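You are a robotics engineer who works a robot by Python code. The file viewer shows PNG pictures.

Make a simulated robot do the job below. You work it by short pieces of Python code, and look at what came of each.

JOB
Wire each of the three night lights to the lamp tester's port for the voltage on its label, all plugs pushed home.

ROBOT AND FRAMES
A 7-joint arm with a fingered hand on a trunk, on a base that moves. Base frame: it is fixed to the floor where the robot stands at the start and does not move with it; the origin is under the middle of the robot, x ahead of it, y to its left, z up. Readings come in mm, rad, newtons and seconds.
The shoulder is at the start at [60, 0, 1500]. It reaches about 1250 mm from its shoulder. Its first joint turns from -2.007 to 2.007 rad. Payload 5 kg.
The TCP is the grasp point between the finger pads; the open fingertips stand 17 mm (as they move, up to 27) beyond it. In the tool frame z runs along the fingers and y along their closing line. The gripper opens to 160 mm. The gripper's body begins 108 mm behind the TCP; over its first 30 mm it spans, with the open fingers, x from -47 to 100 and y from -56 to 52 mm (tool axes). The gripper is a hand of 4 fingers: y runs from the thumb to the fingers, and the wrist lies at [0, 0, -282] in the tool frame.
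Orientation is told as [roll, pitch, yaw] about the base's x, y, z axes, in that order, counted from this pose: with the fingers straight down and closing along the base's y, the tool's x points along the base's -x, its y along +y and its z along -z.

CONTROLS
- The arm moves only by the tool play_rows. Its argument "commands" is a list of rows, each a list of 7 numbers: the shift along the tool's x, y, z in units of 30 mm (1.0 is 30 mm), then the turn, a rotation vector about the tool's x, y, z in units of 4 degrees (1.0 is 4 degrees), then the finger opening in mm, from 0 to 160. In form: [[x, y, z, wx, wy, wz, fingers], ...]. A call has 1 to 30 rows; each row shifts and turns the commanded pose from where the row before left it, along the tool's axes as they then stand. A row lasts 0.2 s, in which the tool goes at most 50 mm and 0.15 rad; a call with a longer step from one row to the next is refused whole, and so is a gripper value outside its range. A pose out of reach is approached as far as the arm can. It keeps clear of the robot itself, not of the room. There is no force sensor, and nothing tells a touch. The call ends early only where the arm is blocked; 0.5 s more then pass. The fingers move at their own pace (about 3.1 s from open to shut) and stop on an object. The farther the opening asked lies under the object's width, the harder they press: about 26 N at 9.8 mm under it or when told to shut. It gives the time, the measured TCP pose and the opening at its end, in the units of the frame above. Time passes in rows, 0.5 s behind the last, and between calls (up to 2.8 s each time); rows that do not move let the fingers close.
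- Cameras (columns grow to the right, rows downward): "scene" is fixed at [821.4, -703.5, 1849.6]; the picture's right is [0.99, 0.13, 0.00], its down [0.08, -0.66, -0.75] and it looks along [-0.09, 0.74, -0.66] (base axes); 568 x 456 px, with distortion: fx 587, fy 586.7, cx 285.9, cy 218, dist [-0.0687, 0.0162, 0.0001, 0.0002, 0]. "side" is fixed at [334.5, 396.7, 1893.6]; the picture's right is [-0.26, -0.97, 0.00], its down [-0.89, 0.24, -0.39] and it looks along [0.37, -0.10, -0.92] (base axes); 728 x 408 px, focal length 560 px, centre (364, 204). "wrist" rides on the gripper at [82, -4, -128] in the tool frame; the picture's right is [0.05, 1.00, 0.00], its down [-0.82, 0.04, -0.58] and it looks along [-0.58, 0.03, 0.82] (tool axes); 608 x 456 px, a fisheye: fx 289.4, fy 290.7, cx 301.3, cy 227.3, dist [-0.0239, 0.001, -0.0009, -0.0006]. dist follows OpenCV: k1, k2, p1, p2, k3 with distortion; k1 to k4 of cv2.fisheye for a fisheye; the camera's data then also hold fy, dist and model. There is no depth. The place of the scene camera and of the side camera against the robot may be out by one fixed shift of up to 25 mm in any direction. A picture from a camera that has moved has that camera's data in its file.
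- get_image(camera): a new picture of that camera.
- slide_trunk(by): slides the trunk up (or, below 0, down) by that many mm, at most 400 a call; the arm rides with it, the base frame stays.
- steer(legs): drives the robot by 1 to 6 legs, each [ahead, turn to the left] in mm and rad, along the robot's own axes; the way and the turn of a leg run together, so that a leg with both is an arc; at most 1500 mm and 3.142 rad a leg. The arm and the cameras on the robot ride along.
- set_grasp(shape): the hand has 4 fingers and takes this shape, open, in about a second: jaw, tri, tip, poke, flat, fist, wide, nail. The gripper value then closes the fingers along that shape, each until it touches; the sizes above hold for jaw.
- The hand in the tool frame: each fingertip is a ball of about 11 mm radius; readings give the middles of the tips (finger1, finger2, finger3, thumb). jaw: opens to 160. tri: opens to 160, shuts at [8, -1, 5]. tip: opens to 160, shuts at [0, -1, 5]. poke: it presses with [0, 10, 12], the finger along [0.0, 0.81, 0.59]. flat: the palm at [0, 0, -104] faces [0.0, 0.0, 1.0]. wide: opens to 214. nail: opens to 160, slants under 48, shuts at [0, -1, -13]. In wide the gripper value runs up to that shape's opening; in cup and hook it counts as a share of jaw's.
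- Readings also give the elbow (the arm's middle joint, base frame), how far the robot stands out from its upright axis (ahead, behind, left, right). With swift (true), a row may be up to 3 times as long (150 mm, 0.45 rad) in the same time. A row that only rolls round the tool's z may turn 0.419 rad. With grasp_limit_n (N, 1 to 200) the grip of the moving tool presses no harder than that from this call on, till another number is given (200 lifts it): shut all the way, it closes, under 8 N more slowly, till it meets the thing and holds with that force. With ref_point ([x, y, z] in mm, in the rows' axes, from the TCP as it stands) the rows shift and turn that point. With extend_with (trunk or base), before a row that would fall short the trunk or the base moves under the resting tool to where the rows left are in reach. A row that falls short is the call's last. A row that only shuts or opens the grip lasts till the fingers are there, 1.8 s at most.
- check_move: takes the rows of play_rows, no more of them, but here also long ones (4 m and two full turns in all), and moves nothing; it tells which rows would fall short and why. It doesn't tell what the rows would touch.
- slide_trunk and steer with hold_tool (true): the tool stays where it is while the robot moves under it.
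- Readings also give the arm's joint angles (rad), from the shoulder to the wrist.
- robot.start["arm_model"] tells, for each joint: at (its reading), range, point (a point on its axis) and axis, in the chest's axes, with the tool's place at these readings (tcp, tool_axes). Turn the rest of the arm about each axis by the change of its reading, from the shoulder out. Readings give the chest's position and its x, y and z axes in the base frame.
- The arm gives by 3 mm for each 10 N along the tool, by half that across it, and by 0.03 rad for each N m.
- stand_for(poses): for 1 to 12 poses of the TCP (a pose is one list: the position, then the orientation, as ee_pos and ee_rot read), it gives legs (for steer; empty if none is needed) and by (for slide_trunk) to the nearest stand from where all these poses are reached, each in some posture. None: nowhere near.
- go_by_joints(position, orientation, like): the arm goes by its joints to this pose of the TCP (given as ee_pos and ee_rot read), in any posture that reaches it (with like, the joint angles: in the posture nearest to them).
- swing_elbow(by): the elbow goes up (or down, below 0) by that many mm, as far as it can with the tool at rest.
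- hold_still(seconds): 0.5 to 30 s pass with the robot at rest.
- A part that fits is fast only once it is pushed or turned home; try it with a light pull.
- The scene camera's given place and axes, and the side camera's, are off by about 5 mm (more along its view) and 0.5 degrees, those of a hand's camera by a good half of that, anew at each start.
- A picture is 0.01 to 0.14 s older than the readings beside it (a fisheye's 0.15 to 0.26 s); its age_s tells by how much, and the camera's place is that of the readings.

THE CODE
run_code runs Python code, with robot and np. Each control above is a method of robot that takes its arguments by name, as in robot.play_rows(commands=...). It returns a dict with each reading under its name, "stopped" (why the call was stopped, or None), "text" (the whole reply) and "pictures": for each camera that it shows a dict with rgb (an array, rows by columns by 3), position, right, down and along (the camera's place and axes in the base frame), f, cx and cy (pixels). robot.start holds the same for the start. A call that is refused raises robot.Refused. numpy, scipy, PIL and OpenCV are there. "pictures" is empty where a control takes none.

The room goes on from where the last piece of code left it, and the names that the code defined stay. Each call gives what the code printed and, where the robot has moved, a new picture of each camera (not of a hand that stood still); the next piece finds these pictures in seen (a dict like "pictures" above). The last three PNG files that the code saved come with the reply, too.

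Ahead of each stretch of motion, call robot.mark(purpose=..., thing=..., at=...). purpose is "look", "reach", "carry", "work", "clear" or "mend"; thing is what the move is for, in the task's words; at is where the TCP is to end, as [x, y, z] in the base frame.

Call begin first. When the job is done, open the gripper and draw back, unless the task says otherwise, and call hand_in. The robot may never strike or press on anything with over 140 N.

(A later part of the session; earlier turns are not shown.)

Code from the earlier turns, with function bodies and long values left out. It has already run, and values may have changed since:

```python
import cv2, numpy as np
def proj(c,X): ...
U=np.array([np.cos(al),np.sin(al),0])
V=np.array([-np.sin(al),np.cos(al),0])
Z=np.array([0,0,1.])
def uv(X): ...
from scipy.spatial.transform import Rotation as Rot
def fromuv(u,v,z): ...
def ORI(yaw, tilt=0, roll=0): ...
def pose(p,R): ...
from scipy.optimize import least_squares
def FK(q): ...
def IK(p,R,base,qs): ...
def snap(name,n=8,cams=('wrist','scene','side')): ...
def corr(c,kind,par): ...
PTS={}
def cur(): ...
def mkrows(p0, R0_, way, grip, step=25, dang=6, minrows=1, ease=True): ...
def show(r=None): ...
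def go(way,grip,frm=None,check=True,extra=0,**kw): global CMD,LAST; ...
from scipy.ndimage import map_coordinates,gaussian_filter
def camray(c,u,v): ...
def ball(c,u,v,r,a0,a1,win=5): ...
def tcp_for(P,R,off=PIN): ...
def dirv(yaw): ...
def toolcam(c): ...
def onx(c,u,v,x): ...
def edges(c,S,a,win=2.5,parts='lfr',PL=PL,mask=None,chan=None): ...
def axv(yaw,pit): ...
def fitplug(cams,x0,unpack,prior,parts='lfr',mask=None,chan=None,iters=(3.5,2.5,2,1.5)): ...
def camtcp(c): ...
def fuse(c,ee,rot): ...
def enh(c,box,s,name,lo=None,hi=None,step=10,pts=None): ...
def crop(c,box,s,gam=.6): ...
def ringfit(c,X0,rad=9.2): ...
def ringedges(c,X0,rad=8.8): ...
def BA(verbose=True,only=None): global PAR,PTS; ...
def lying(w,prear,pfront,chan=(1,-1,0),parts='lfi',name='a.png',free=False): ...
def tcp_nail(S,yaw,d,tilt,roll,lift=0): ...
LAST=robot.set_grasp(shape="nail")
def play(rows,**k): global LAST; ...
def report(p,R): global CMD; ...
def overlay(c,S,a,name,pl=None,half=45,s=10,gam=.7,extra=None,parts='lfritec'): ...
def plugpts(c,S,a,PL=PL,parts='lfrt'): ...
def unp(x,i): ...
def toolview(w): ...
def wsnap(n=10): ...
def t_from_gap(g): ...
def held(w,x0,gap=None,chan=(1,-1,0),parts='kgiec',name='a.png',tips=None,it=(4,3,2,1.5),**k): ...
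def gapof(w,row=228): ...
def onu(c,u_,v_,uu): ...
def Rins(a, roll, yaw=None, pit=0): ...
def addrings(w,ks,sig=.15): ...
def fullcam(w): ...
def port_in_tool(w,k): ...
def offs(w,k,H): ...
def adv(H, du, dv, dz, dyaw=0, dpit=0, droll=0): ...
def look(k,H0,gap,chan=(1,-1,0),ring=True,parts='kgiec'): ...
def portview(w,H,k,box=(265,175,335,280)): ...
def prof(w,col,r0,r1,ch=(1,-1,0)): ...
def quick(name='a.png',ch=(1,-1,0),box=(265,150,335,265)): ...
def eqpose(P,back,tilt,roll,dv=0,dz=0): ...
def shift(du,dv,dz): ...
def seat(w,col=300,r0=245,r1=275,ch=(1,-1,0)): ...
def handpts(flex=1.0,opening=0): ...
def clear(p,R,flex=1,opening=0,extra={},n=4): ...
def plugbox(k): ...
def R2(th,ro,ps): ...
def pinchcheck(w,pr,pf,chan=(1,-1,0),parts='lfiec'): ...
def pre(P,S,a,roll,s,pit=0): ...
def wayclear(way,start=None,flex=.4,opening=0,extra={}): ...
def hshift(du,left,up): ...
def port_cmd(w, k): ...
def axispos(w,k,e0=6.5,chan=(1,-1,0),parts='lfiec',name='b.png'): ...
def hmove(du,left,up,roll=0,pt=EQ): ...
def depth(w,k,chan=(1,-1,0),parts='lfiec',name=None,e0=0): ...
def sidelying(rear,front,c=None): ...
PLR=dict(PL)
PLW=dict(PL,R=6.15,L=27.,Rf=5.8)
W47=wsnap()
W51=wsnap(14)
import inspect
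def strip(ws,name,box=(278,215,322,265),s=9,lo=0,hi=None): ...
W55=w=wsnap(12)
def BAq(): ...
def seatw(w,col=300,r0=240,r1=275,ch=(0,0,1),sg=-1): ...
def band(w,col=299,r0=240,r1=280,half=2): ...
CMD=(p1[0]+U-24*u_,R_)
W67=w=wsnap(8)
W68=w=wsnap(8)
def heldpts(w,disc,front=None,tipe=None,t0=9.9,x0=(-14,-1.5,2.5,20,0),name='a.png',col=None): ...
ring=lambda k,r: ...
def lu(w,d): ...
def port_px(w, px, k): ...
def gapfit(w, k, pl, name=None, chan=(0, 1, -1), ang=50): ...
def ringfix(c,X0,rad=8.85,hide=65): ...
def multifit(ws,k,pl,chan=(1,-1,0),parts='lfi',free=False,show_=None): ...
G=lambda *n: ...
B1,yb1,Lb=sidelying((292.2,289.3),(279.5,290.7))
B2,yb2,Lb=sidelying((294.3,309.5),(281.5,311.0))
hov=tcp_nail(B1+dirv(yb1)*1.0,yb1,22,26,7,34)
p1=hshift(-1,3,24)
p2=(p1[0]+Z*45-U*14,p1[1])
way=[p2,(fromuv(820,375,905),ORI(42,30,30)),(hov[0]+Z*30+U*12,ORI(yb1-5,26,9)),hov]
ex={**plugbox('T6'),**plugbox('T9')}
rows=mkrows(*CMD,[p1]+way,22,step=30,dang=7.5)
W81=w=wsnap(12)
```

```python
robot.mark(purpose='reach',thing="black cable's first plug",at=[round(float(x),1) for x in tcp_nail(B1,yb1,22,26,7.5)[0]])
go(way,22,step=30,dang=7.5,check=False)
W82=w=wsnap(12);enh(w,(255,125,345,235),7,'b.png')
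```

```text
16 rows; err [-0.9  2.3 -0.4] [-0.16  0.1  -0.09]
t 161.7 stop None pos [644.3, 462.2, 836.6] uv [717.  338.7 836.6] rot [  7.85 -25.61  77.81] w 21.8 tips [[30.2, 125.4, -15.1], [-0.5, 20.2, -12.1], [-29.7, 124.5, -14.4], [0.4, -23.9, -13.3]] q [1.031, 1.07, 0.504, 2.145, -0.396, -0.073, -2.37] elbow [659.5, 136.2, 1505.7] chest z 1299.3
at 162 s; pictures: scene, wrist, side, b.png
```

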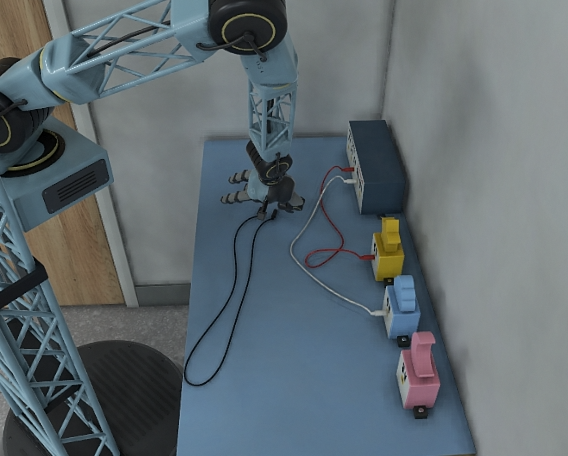

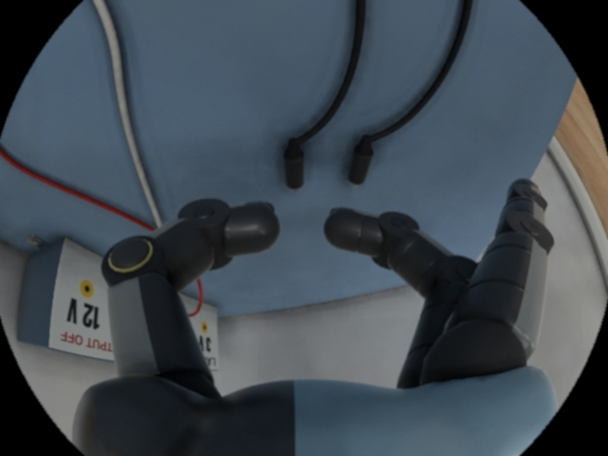

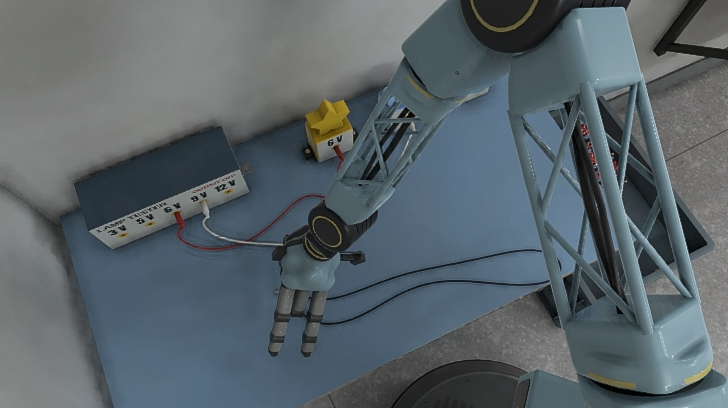

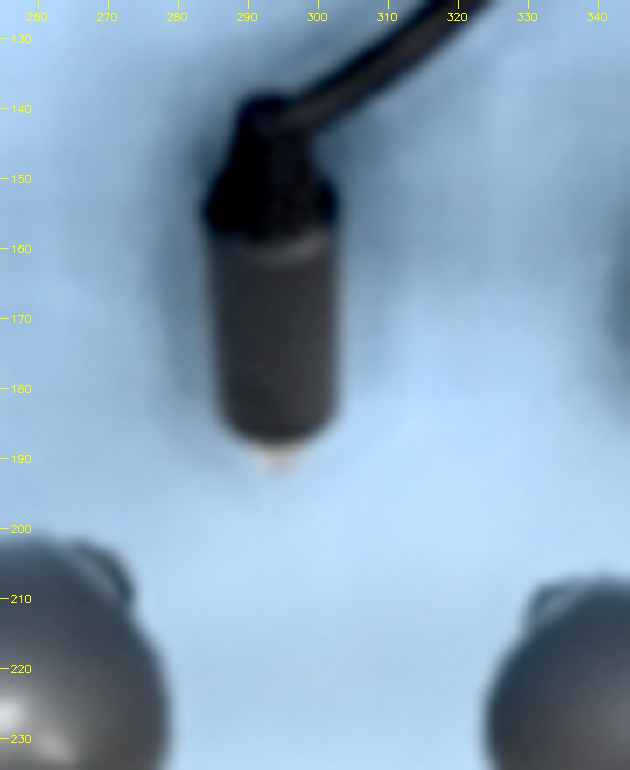

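```python
PL=PLR
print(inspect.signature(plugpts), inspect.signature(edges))
BK=(0,0,1)
Sx,yx=lying(w,(293,153),(294.3,182),chan=BK,parts='lfec',name='a.png',free=True)
Sy,yy=lying(w,(363,151),(357,178),chan=BK,parts='lfec',name='b.png',free=True)
print(w['tcp'],CMD[0])
t=tcp_nail(Sx,yx,22,26,7.5);print(t[0],t[0]-w['tcp'])
# room to the twin plug
hp=handpts(0,21)
for k,g in hp.items():
    X=t[0]-Z*1.7+g[:,:3]@t[1].T;q=np.array([Sy+dirv(yy)*s for s in np.linspace(-36,9,20)])
    print(k,round(float((np.linalg.norm(X[:,None]-q[None],axis=2).min(1)-g[:,3]-6).min()),1),end='; ')
```

```text
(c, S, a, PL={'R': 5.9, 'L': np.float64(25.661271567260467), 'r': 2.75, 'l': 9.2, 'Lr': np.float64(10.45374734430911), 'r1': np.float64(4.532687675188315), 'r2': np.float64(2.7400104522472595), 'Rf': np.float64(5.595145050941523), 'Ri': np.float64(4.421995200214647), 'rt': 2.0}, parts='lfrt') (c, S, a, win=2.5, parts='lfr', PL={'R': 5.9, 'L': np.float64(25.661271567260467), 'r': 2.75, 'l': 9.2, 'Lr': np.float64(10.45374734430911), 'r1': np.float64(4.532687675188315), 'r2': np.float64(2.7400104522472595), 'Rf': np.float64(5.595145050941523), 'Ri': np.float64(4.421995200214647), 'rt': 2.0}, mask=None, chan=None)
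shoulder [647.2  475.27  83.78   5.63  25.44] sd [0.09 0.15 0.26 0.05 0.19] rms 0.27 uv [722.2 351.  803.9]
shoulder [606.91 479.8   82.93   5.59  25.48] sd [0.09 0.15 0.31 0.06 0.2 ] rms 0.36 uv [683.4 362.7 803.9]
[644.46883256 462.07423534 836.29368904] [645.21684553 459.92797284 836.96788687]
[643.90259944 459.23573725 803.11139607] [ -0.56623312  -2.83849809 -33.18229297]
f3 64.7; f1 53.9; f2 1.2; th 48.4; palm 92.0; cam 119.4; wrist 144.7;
at 162 s; pictures: a.png, b.png
```

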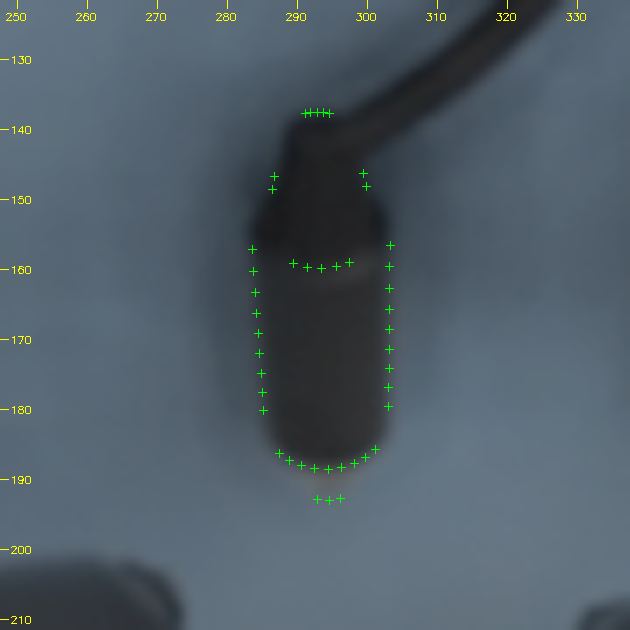

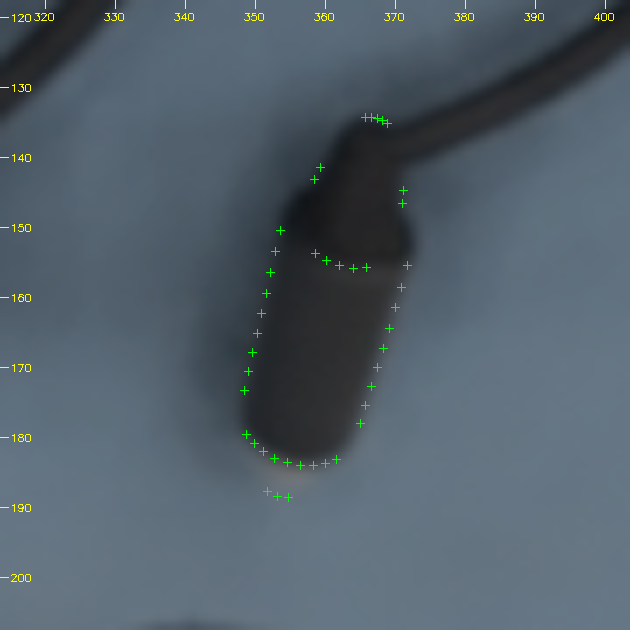

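```python
PLB=dict(PLR,R=5.65,L=25.45,Rf=5.4,r2=2.5,r1=4.3);PL=PLB
tg=t[0]+0.7*(CMD[0]-w['tcp'])*[1,1,0]+Z*(-1.7)
go([(tg+Z*12,t[1]),(tg,t[1])],19,step=8,check=False)
W83=w=wsnap(10);enh(w,(255,165,345,275),7,'a.png')
print('rear',prof(w,301,180,196,BK),'front',prof(w,299,232,248,BK))
strip([W47,W67,W83],'b.png',box=(262,175,340,250),s=5)
```

```text
6 rows; err [1.  2.3 2.7] [-0.35 -0.12  0.28]
t 163.3 stop None pos [645.4, 460.0, 804.1] uv [717.7 336.3 804.1] rot [  8.14 -25.44  80.5 ] w 19.1 tips [[30.2, 125.4, -15.1], [-0.9, 20.0, -11.5], [-30.2, 121.2, -11.7], [-0.6, -21.6, -15.4]] q [1.028, 1.14, 0.489, 2.096, -0.445, -0.058, -2.395] elbow [675.0, 137.4, 1472.5] chest z 1299.4
rear 190.13 front 239.52
at 163 s; pictures: scene, wrist, side, a.png, b.png
```

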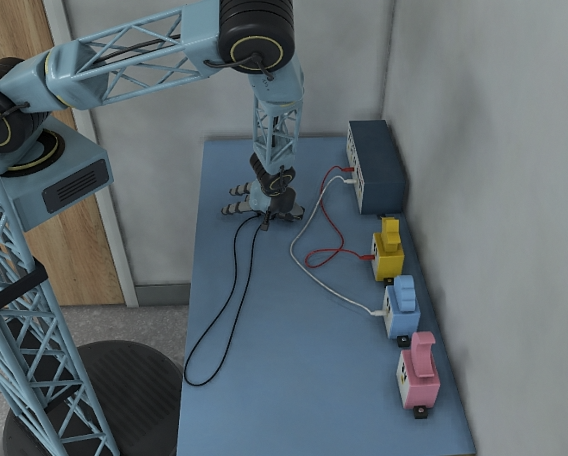

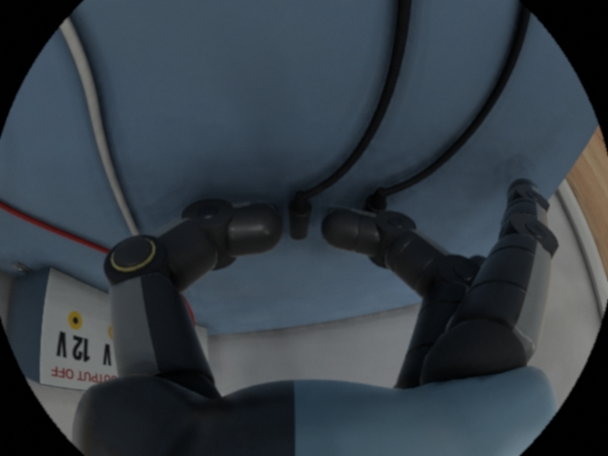

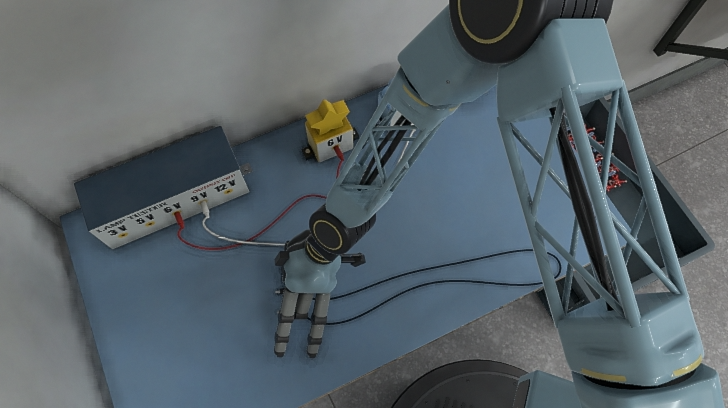

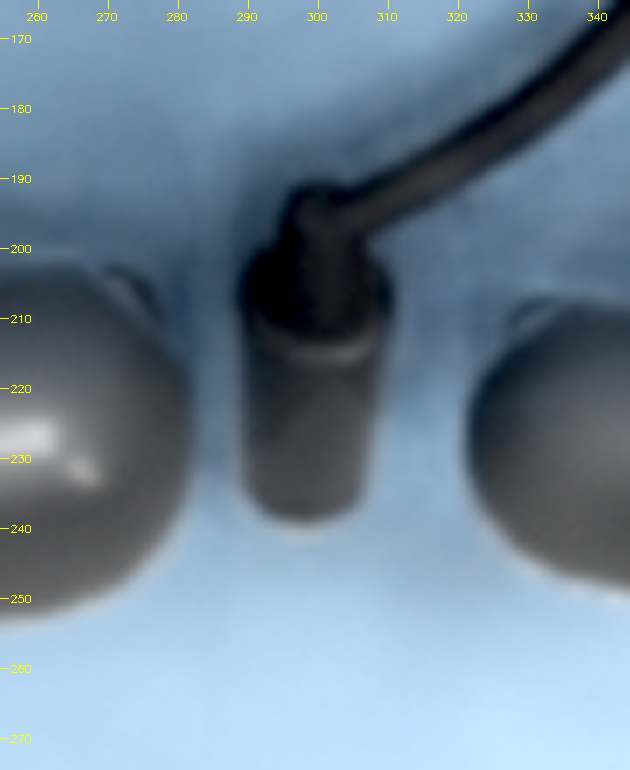

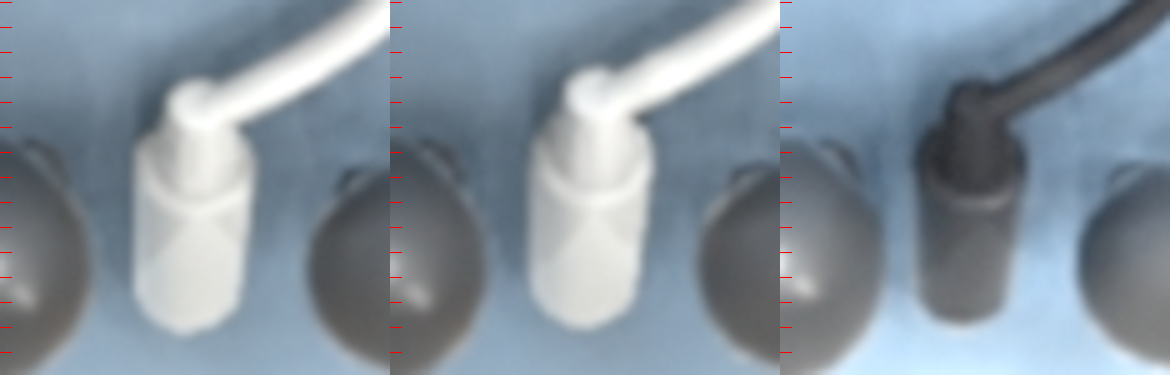

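```python
go([(CMD[0]+dirv(yx)*0.6-dirv(yx+90)*0.6,CMD[1])],0,minrows=3,check=False,grasp_limit_n=5)
W84=w=wsnap(8)
strip([W68,W83,W84],'b.png',box=(262,175,340,250),s=5)
ok=2.5<LAST['gripper_width']<7
if ok:
    robot.mark(purpose='carry',thing="black cable's first plug to the 3 V night light",at=[round(float(x),1) for x in PTS['L3']-U*25])
    go([(CMD[0]+Z*40,CMD[1])],0,step=8,ease=False,check=False)
    W85=w=wsnap(12);enh(w,(265,170,335,260),9,'a.png',lo=5,hi=110)
```

```text
3 rows; err [-0.2  1.9  2.3] [-0.5   0.33  0.08]
t 165.3 stop None pos [644.9, 460.2, 803.7] uv [717.2 336.6 803.7] rot [  8.59 -25.21  80.1 ] w 4.5 tips [[29.3, 110.8, -4.2], [0.7, 11.6, -11.4], [-29.9, 102.5, 1.9], [0.6, -15.6, -14.7]] q [1.033, 1.143, 0.494, 2.091, -0.445, -0.045, -2.393] elbow [676.0, 137.5, 1473.1] chest z 1299.3
5 rows; err [ 0.6  0.9 -1.1] [-0.37  0.09  0.09]
t 166.7 stop None pos [645.7, 459.2, 840.3] uv [717.8 335.5 840.3] rot [  8.37 -25.38  80.21] w 4.2 tips [[29.4, 108.3, -3.1], [0.2, 11.2, -11.5], [-29.9, 109.0, -3.4], [0.4, -16.8, -13.9]] q [1.056, 1.072, 0.527, 2.133, -0.445, -0.017, -2.368] elbow [659.7, 125.6, 1505.7] chest z 1299.3
at 167 s; pictures: scene, wrist, side, b.png, a.png
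```

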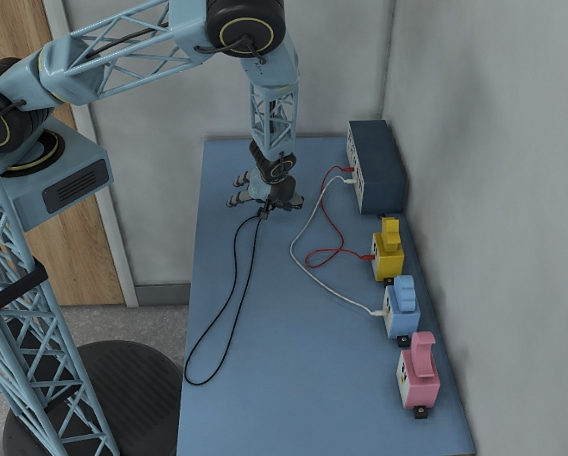

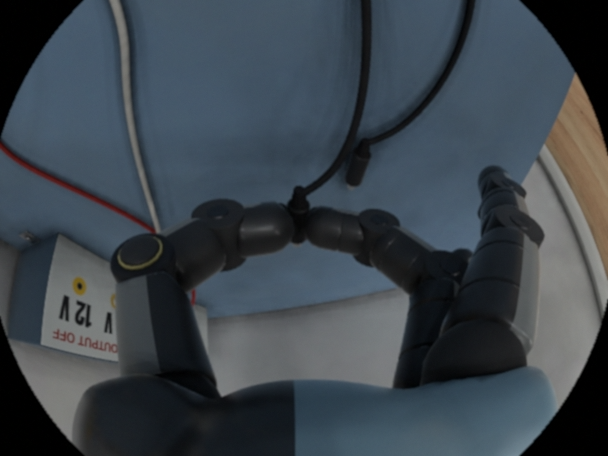

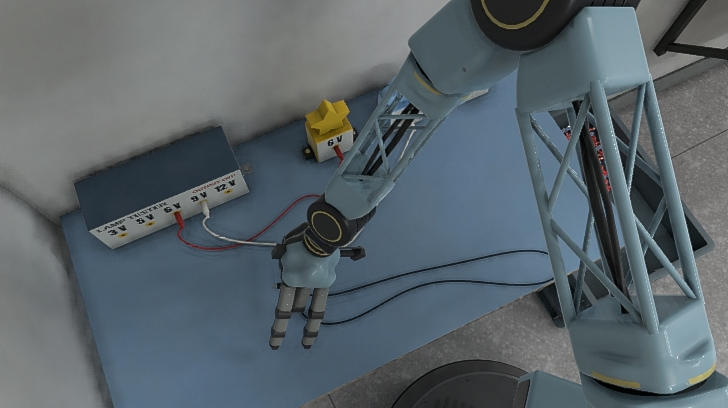

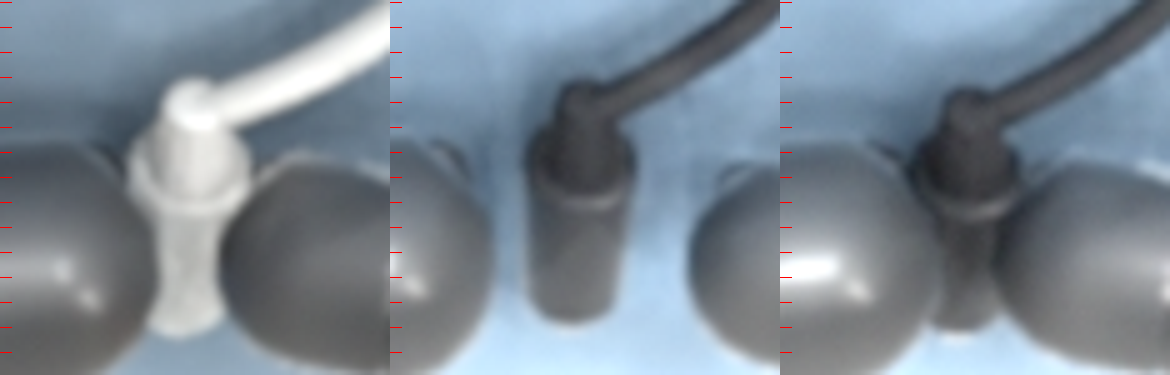

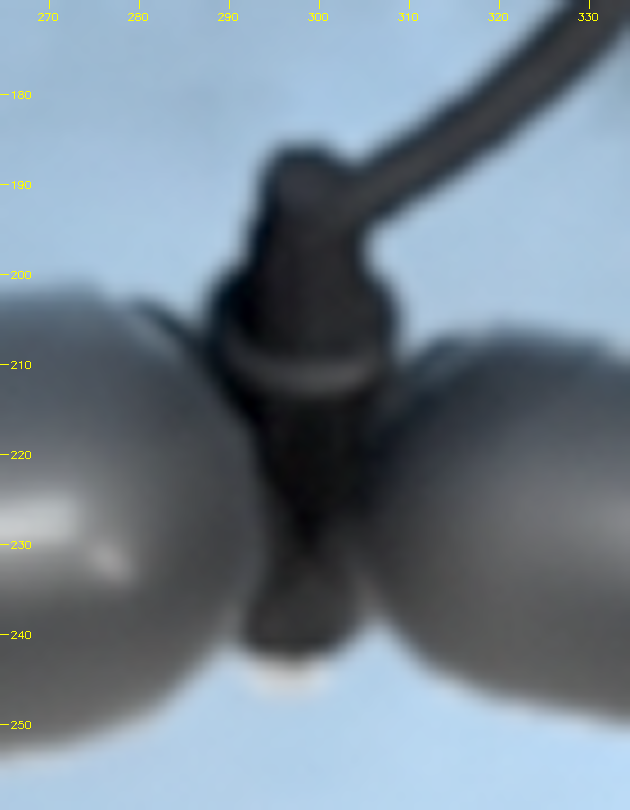

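```python
H85=held(w,[-15,-1.8,3,19,0],5,BK,'kgec',name='a.png')
Hh=heldpts(w,(298.2,189.7),242.4,col=(9,296.6),name='b.png')
x,S,a=H85
ex={**plugbox('L9'),**plugbox('L6')}
tgt=pre(PTS['L3'],S,a,18,22)
way=[(fromuv(770,250,878),ORI(68,23,10)),(fromuv(815,0,885),ORI(32,21,14)),(fromuv(858,-185,868),ORI(14,20,17)),(tgt[0]-U*18+Z*6,tgt[1]),tgt]
print(wayclear(way,extra=ex),clear(*pre(PTS['L3'],S,a,18,-3),1,0,ex),clear(*eqpose(PTS['L3'],28,26,16),0,19,ex))
rows=mkrows(*CMD,way,0,step=30,dang=6);print(len(rows),robot.check_move(commands=rows)['text'])
rows=mkrows(*CMD,way+[eqpose(PTS['L3'],12,27,14)],0,step=60,dang=12);print(len(rows),robot.check_move(commands=rows)['text'])
```

```text
held [-16.06  -1.97   1.86  14.86   0.13] sd [0.09 0.21 0.11 0.28 0.45] rms 0.64 d 19.5 t 9.9 tip [-25.   -1.9   4.2] n 21
held [-15.88  -1.76   2.5   16.7    1.06] res [-0.   0.   0.  -0.  -0.   0.4] d 19.6 tip [-24.7  -1.6   5.1]
[(40.8, 'f1', 'table'), (77.9, 'th', 'table'), (65.6, 'th', 'table'), (35.6, 'f3', 'L9'), (21.0, 'f3', 'L9')] [(9.6, 'f3', 'L3top'), (12.9, 'palm', 'L3top'), (13.5, 'th', 'L3'), (14.7, 'f2', 'L3')] [(4.3, 'f3', 'L9'), (7.0, 'f3', 'L9top'), (16.1, 'th', 'L3'), (17.0, 'f2', 'L3')]
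24 every row is in reach
fingertips at the last pose, as now bent (base frame): [[877.0, 54.0, 870.0], [921.0, -38.0, 856.0], [935.0, 59.0, 885.0], [925.0, -65.0, 849.0]]
13 every row is in reach
fingertips at the last pose, as now bent (base frame): [[919.0, 65.0, 847.0], [959.0, -30.0, 844.0], [972.0, 68.0, 873.0], [963.0, -57.0, 839.0]]
at 167 s; pictures: scene, wrist, side, a.png, b.png
```

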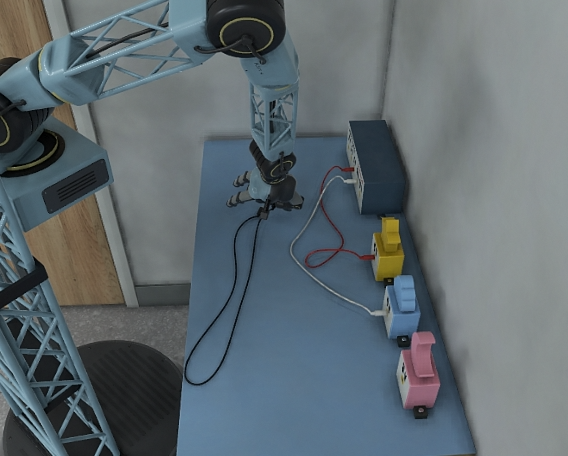

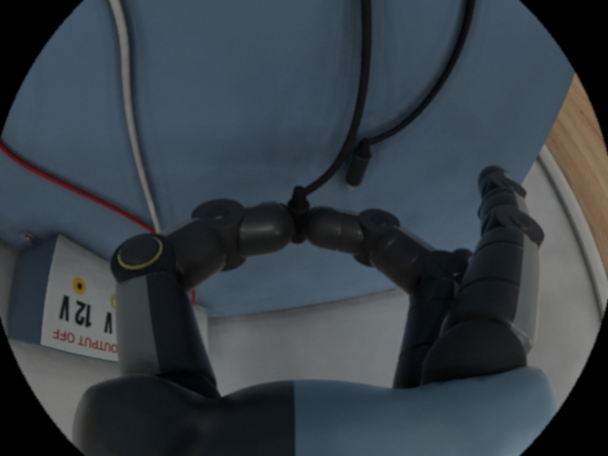

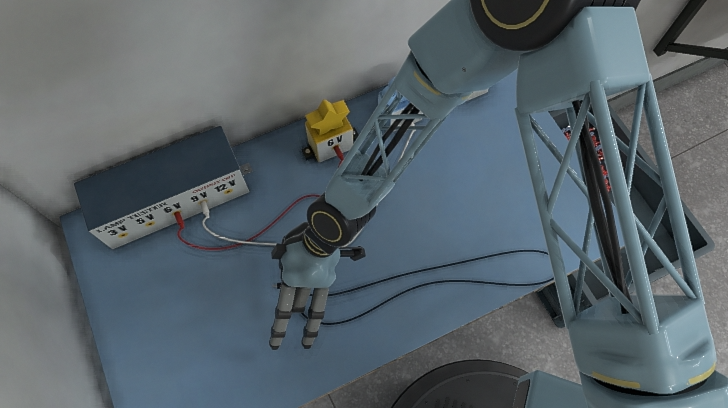

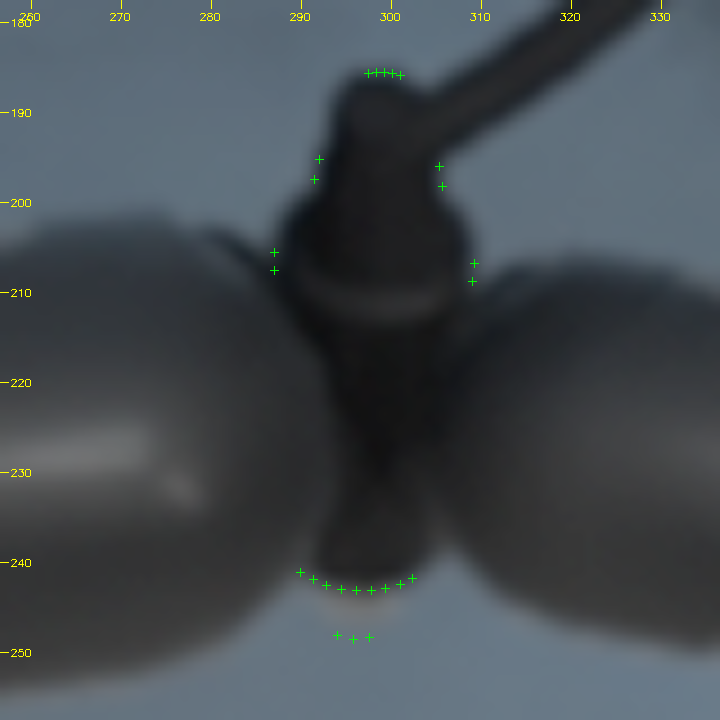

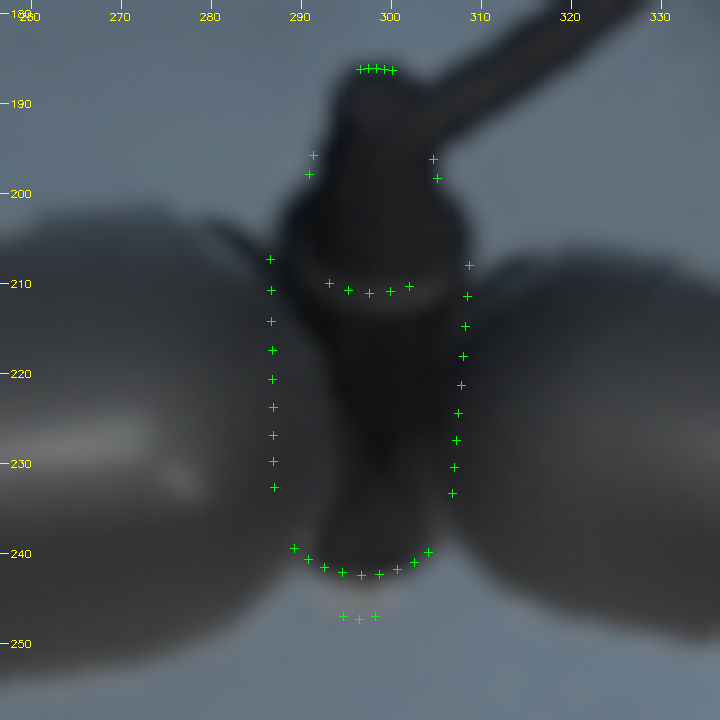

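```python
x,S,a=Hh;a=np.array([a[0],0.005,a[2]]);a/=np.linalg.norm(a)
tgt=pre(PTS['L3'],S,a,18,22)
way=way[:3]+[(tgt[0]-U*18+Z*6,tgt[1]),tgt]
robot.mark(purpose='carry',thing="black cable's first plug to the 3 V night light",at=[round(float(x),1) for x in tgt[0]])
go(way,0,step=28,dang=6,check=False,extra=1,grasp_limit_n=12)
W86=w=wsnap(12);enh(w,(255,165,345,295),7,'b.png',lo=5,hi=130)
addrings(w,['L3']);BAq()
H86=held(w,Hh[0],5,BK,'kgec',name='a.png')
offs(w,'L3',H86)
```

```text
27 rows; err [-1.1  3.1 -2.4] [-0.1  -0.11 -0.02]
t 172.6 stop None pos [925.6, -42.4, 838.1] uv [ 902.8 -208.3  838.1] rot [ 18.62 -15.87   4.81] w 3.0 tips [[30.1, 96.6, 2.9], [0.1, 10.9, -10.9], [-30.7, 96.9, 4.1], [0.6, -16.3, -13.4]] q [1.714, 1.178, 0.48, 1.571, -0.042, 0.412, -2.206] elbow [572.2, -163.0, 1457.4] chest z 1300.1
L3 [291.55 267.35] [0.03 0.33 8.7 ]
held [-15.91  -1.94   1.88  13.41   0.05] sd [0.09 0.21 0.11 0.3  0.45] rms 0.63 d 19.1 t 9.9 tip [-24.9  -1.9   4. ] n 22
port - tip (u,v,z): [22.83 -2.76  1.3 ]  plug yaw err -1.3 pitch 3.2
at 173 s; pictures: scene, wrist, side, b.png, a.png
```

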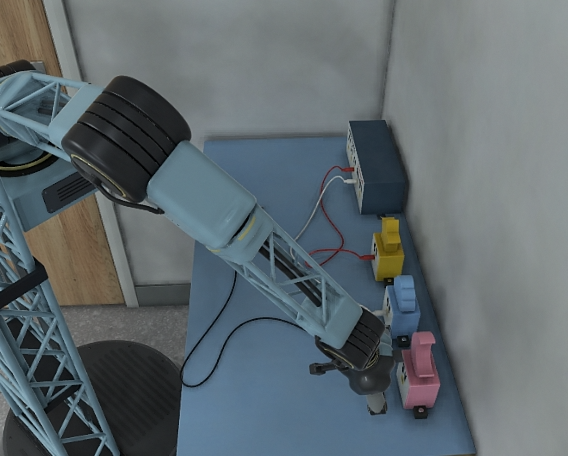

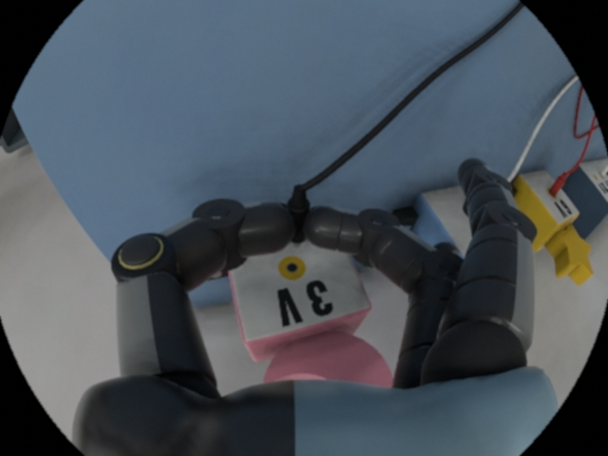

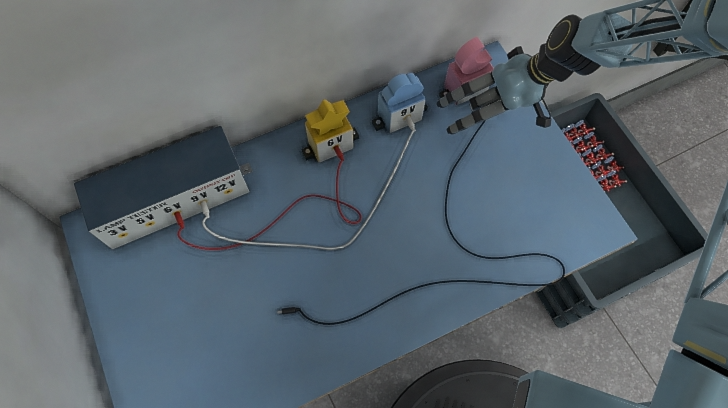

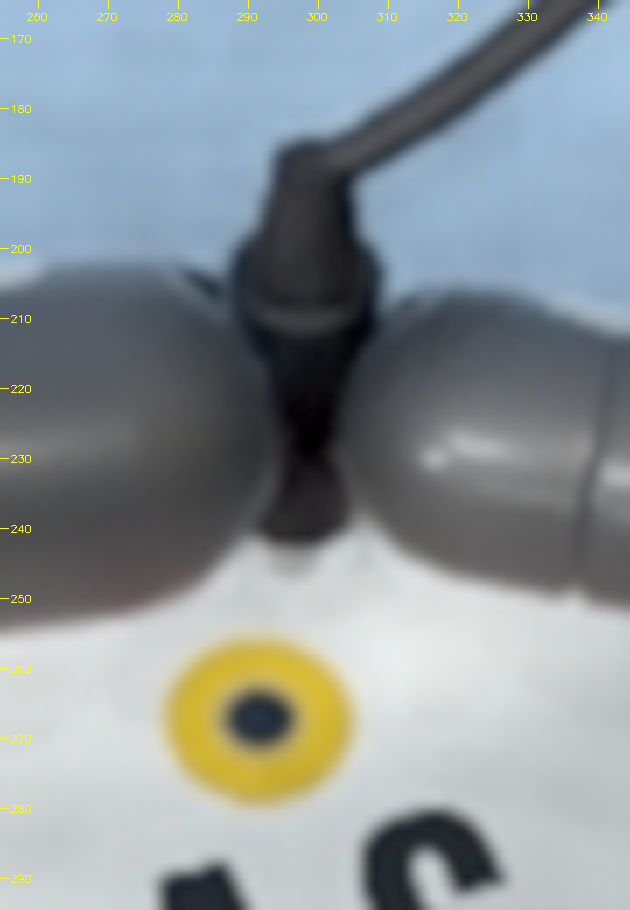

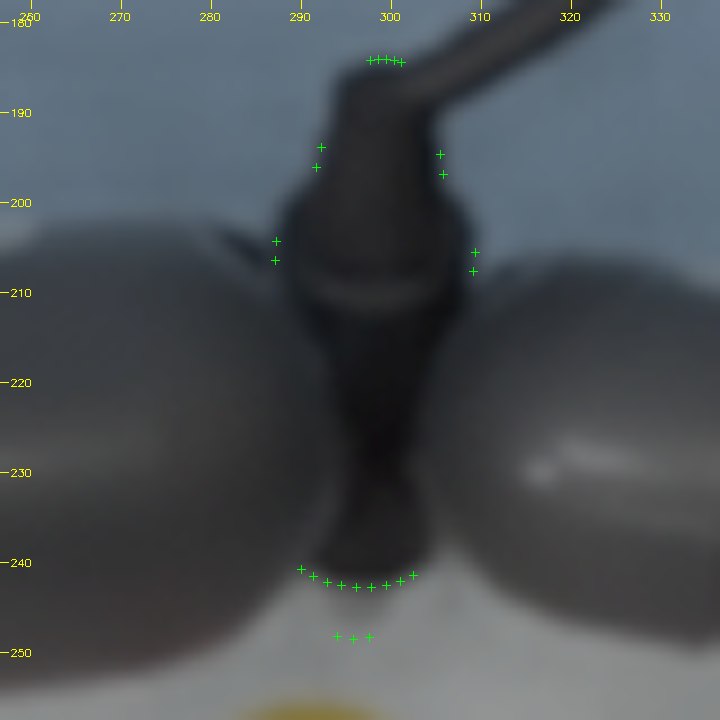

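```python
H86=heldpts(w,(298.6,188.3),242.4,247.2,col=(9,296.3),name=None)
d=offs(w,'L3',H86)
go([adv(H86,d@U-4.0,d@V,d[2]+.3,dyaw=0.3,dpit=-1.0)],0,step=6,extra=1,grasp_limit_n=15,check=False)
W87=w=wsnap(14);enh(w,(265,175,335,275),9,'b.png',lo=5,hi=130)
strip([W51,W55,W87],'a.png',box=(278,220,322,270))
```

```text
held [-15.41  -1.87   1.98  15.59   0.63] res [-0.   0.   0.1 -0.7  0.7 -0.   0.2] d 18.8 tip [-24.3  -1.8   4.4]
port - tip (u,v,z): [23.27 -3.09  1.81]  plug yaw err -0.1 pitch 1.3
5 rows; err [ 0.6  2.9 -0.7] [-0.01 -0.06 -0.32]
t 174.0 stop None pos [946.8, -42.3, 842.3] uv [ 923.7 -212.1  842.3] rot [ 18.62 -14.84   4.81] w 1.9 tips [[30.3, 94.5, 3.5], [0.2, 10.8, -9.9], [-30.3, 94.7, 4.0], [0.6, -16.3, -13.4]] q [1.679, 1.187, 0.468, 1.503, -0.04, 0.469, -2.18] elbow [583.2, -150.7, 1453.5] chest z 1300.1
at 174 s; pictures: scene, wrist, side, b.png, a.png
```

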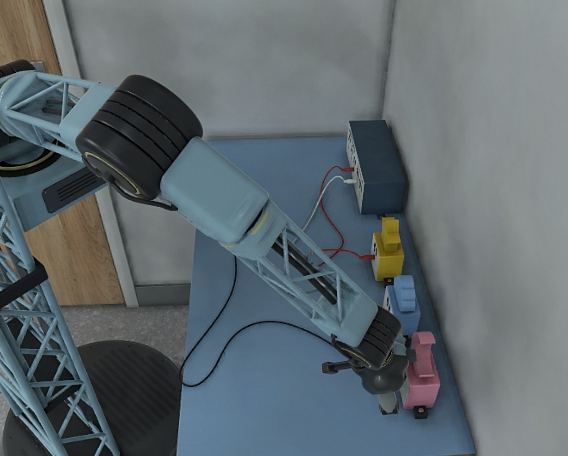

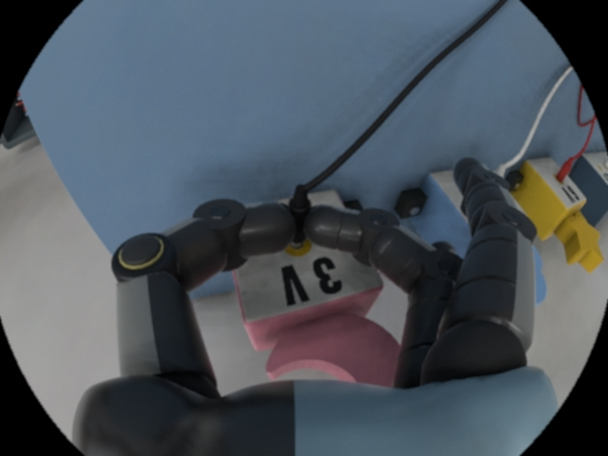

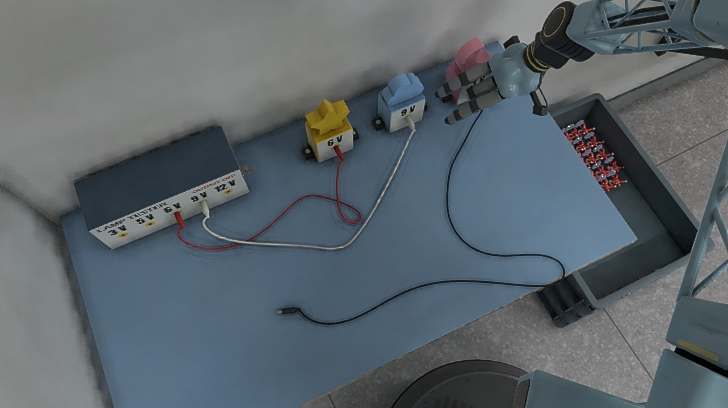

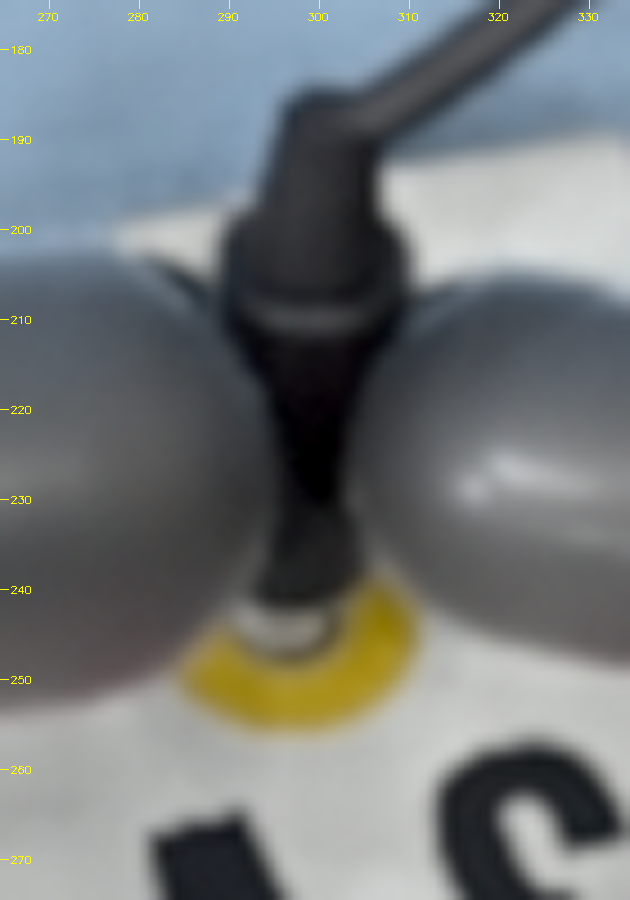

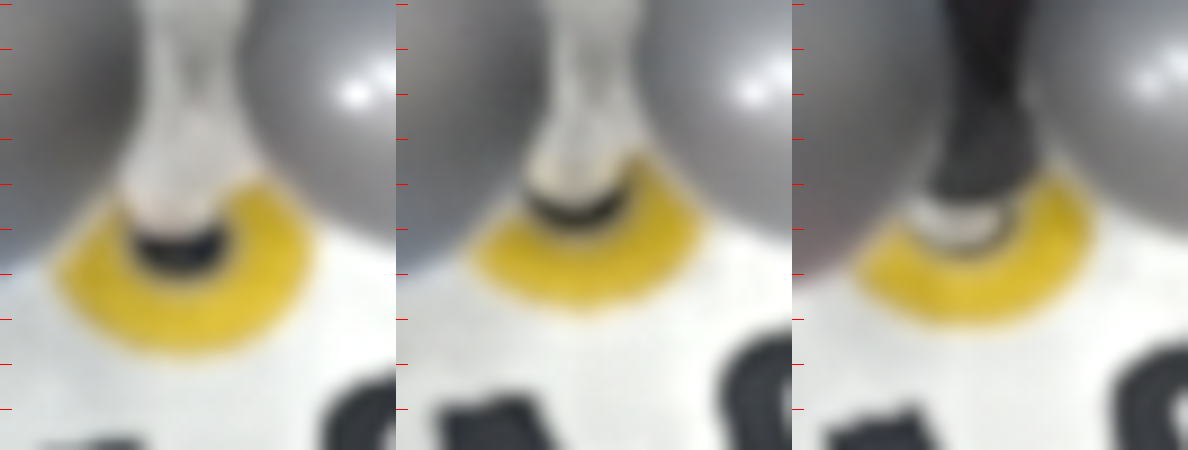

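```python
def movecam(c,x,ctr):
    Rr=Rot.from_rotvec(np.radians(x[3:6])).as_matrix();c2=dict(c);c2['position']=ctr+Rr@(c['position']-ctr)+x[0]*U+x[1]*V+x[2]*Z
    for k in('right','down','along'): c2[k]=Rr@c[k]
    return c2
def align(wa,wb,patches,ca=None,cb=None):
    ca=ca or fullcam(wa);cb=cb or fullcam(wb);x=np.zeros(6);ctr=wb['tcp']
    X=[np.array([fromuv(u_,v,z) for v in np.arange(v0,v1,st) for z in np.arange(z0,z1,st)]) for u_,v0,v1,z0,z1,st in patches]
    for sg in (2.5,1.2,.8):
        Ia=gaussian_filter(wa['flt'].mean(2),sg);Ib=gaussian_filter(wb['flt'].mean(2),sg)
        sm=lambda I,p:map_coordinates(I,[p[:,1],p[:,0]],order=1);nz=lambda a:(a-a.mean())/a.std()
        Ta=[nz(sm(Ia,proj(ca,X_))) for X_ in X]
        f=lambda x:np.r_[np.concatenate([(nz(sm(Ib,proj(movecam(cb,x,ctr),X_)))-T)/.5 for X_,T in zip(X,Ta)]),x[:3]/2,x[3:]/.15]
        s=least_squares(f,x,diff_step=None,x_scale=[1,1,1,.2,.2,.2],loss='soft_l1',jac='3-point');x=s.x
    print('align',x.round(2),'sd',np.sqrt(np.diag(np.linalg.inv(s.jac.T@s.jac))).round(2),'rms',np.sqrt(np.mean(s.fun**2)).round(2));return movecam(cb,x,ctr)
def cam2tool(w,c,X):
    t=toolcam(w);X=X-c['position'];return t['position']+(X@c['right'])*t['right']+(X@c['down'])*t['down']+(X@c['along'])*t['along']
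cb=align(W86,W87,[(950.6,-258,-176,851,886,1.),(950.9,90,165,832,886,2.)])
print(proj(cb,PTS['L3']))
H87=heldpts(w,(299.9,188.1),241.8,246.7,col=(9,296.0),name=None)
lu(w,w['R']@(cam2tool(w,cb,PTS['L3'])-(H87[1]+H87[2]*PL['l'])))
th=np.radians(np.arange(0,360,20))
enh(w,(275,225,320,265),14,'b.png',lo=5,hi=130,pts=np.vstack([proj(cb,ring('L3',8.8)),proj(cb,ring('L3',3.3))]))
```

```text
align [-1.06  0.71  1.04 -0.06 -0.04 -0.2 ] sd [0.24 0.05 0.13 0.03 0.12 0.04] rms 0.96
[296.57675515 244.40615563]
held [-15.07  -1.91   2.04  16.05  -0.39] res [-0.  -0.   0.1 -0.4  0.4  0.  -0.1] d 18.5 tip [-23.9  -2.    4.6]
du 4.56 left 0.4 up -2.54
at 174 s; pictures: b.png
```

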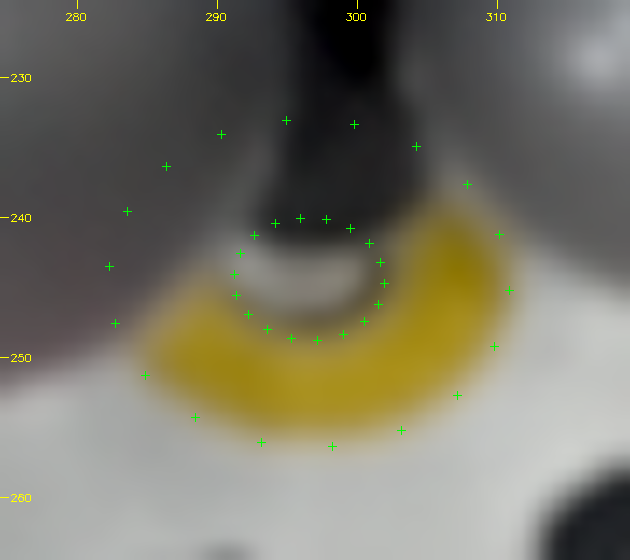

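```python
go([hshift(1.0,0.4,-2.1)],0,step=1.5,extra=1,check=False)
W88=w=wsnap(14)
cb=align(W86,W88,[(950.6,-258,-176,851,886,1.),(950.9,90,165,832,886,2.)])
H88=heldpts(w,(299.9,188.1),241.8,246.7,col=(9,296.0),name=None)
lu(w,w['R']@(cam2tool(w,cb,PTS['L3'])-(H88[1]+H88[2]*PL['l'])))
strip([W55,W87,W88],'a.png',box=(278,220,322,270))
print(prof(w,300,180,190,BK),prof(W87,300,180,190,BK))
```

```text
3 rows; err [-2.1  0.3 -0.3] [-0.01 -0.06 -0.32]
t 174.7 stop None pos [944.9, -43.7, 840.8] uv [ 921.6 -213.1  840.8] rot [ 18.62 -14.84   4.81] w 1.9 tips [[30.3, 94.5, 3.5], [0.2, 10.8, -9.9], [-30.3, 94.7, 4.0], [0.6, -16.3, -13.4]] q [1.677, 1.19, 0.466, 1.499, -0.042, 0.469, -2.18] elbow [583.7, -151.6, 1450.5] chest z 1300.1
align [-0.54  0.94  1.09 -0.16 -0.   -0.28] sd [0.25 0.05 0.14 0.03 0.13 0.04] rms 0.93
held [-15.07  -1.91   2.04  16.05  -0.39] res [-0.  -0.   0.1 -0.4  0.4  0.  -0.1] d 18.5 tip [-23.9  -2.    4.6]
du 4.5 left 1.01 up -1.53
184.09 184.1
at 175 s; pictures: scene, wrist, side, a.png
```

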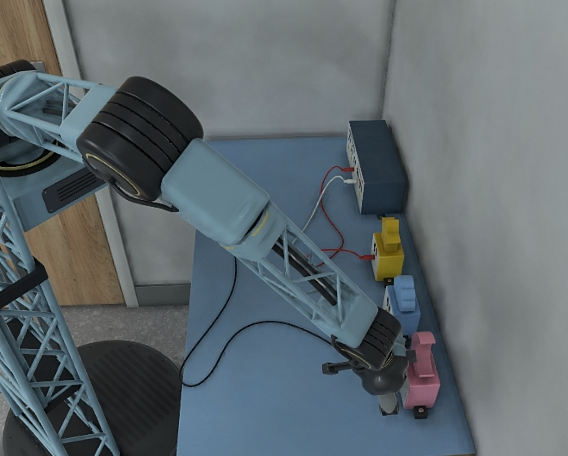

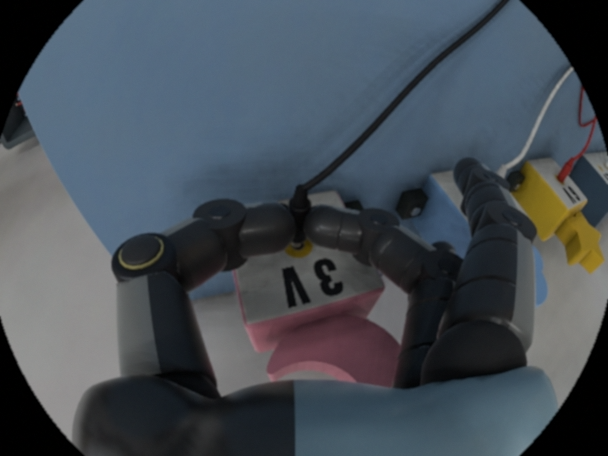

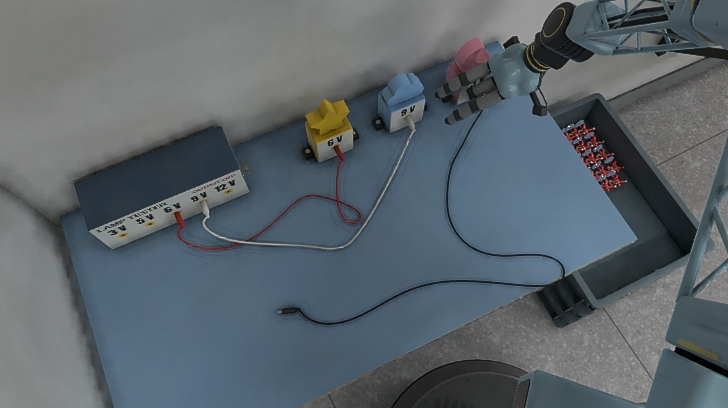

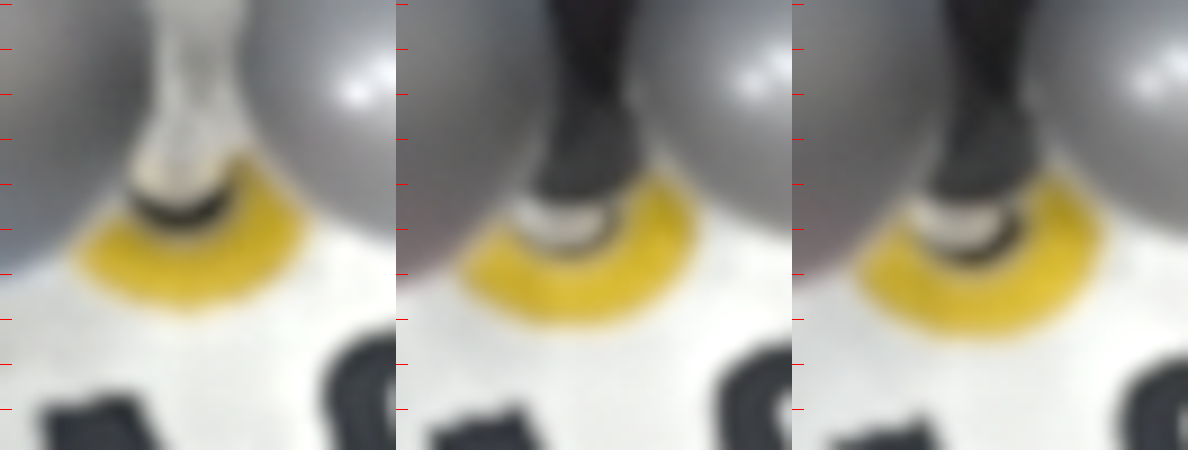

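```python
go([hshift(1.5,1.1,-1.2)],0,step=1.5,extra=1,check=False)
W89=w=wsnap(14)
cb=align(W86,W89,[(950.6,-258,-176,851,886,1.),(950.9,90,165,832,886,2.)])
r_=lu(w,w['R']@(cam2tool(w,cb,PTS['L3'])-(H88[1]+H88[2]*PL['l'])))
strip([W55,W88,W89],'a.png',box=(278,220,322,270))
print(prof(w,300,180,190,BK))
```

```text
3 rows; err [-1.   1.6 -0.6] [-0.16 -0.25 -0.42]
t 175.8 stop None pos [947.3, -40.8, 839.7] uv [ 924.5 -210.7  839.7] rot [ 18.45 -15.01   4.76] w 1.9 tips [[30.3, 94.5, 3.5], [-0.2, 10.7, -11.2], [-30.3, 94.7, 4.0], [0.6, -16.3, -13.4]] q [1.674, 1.192, 0.466, 1.497, -0.042, 0.468, -2.178] elbow [583.4, -150.3, 1449.2] chest z 1300.1
align [-1.94 -0.78  0.82 -0.06  0.04 -0.3 ] sd [0.26 0.05 0.14 0.03 0.13 0.04] rms 0.91
du 3.33 left 0.34 up -0.48
184.09
at 176 s; pictures: scene, wrist, side, a.png
```

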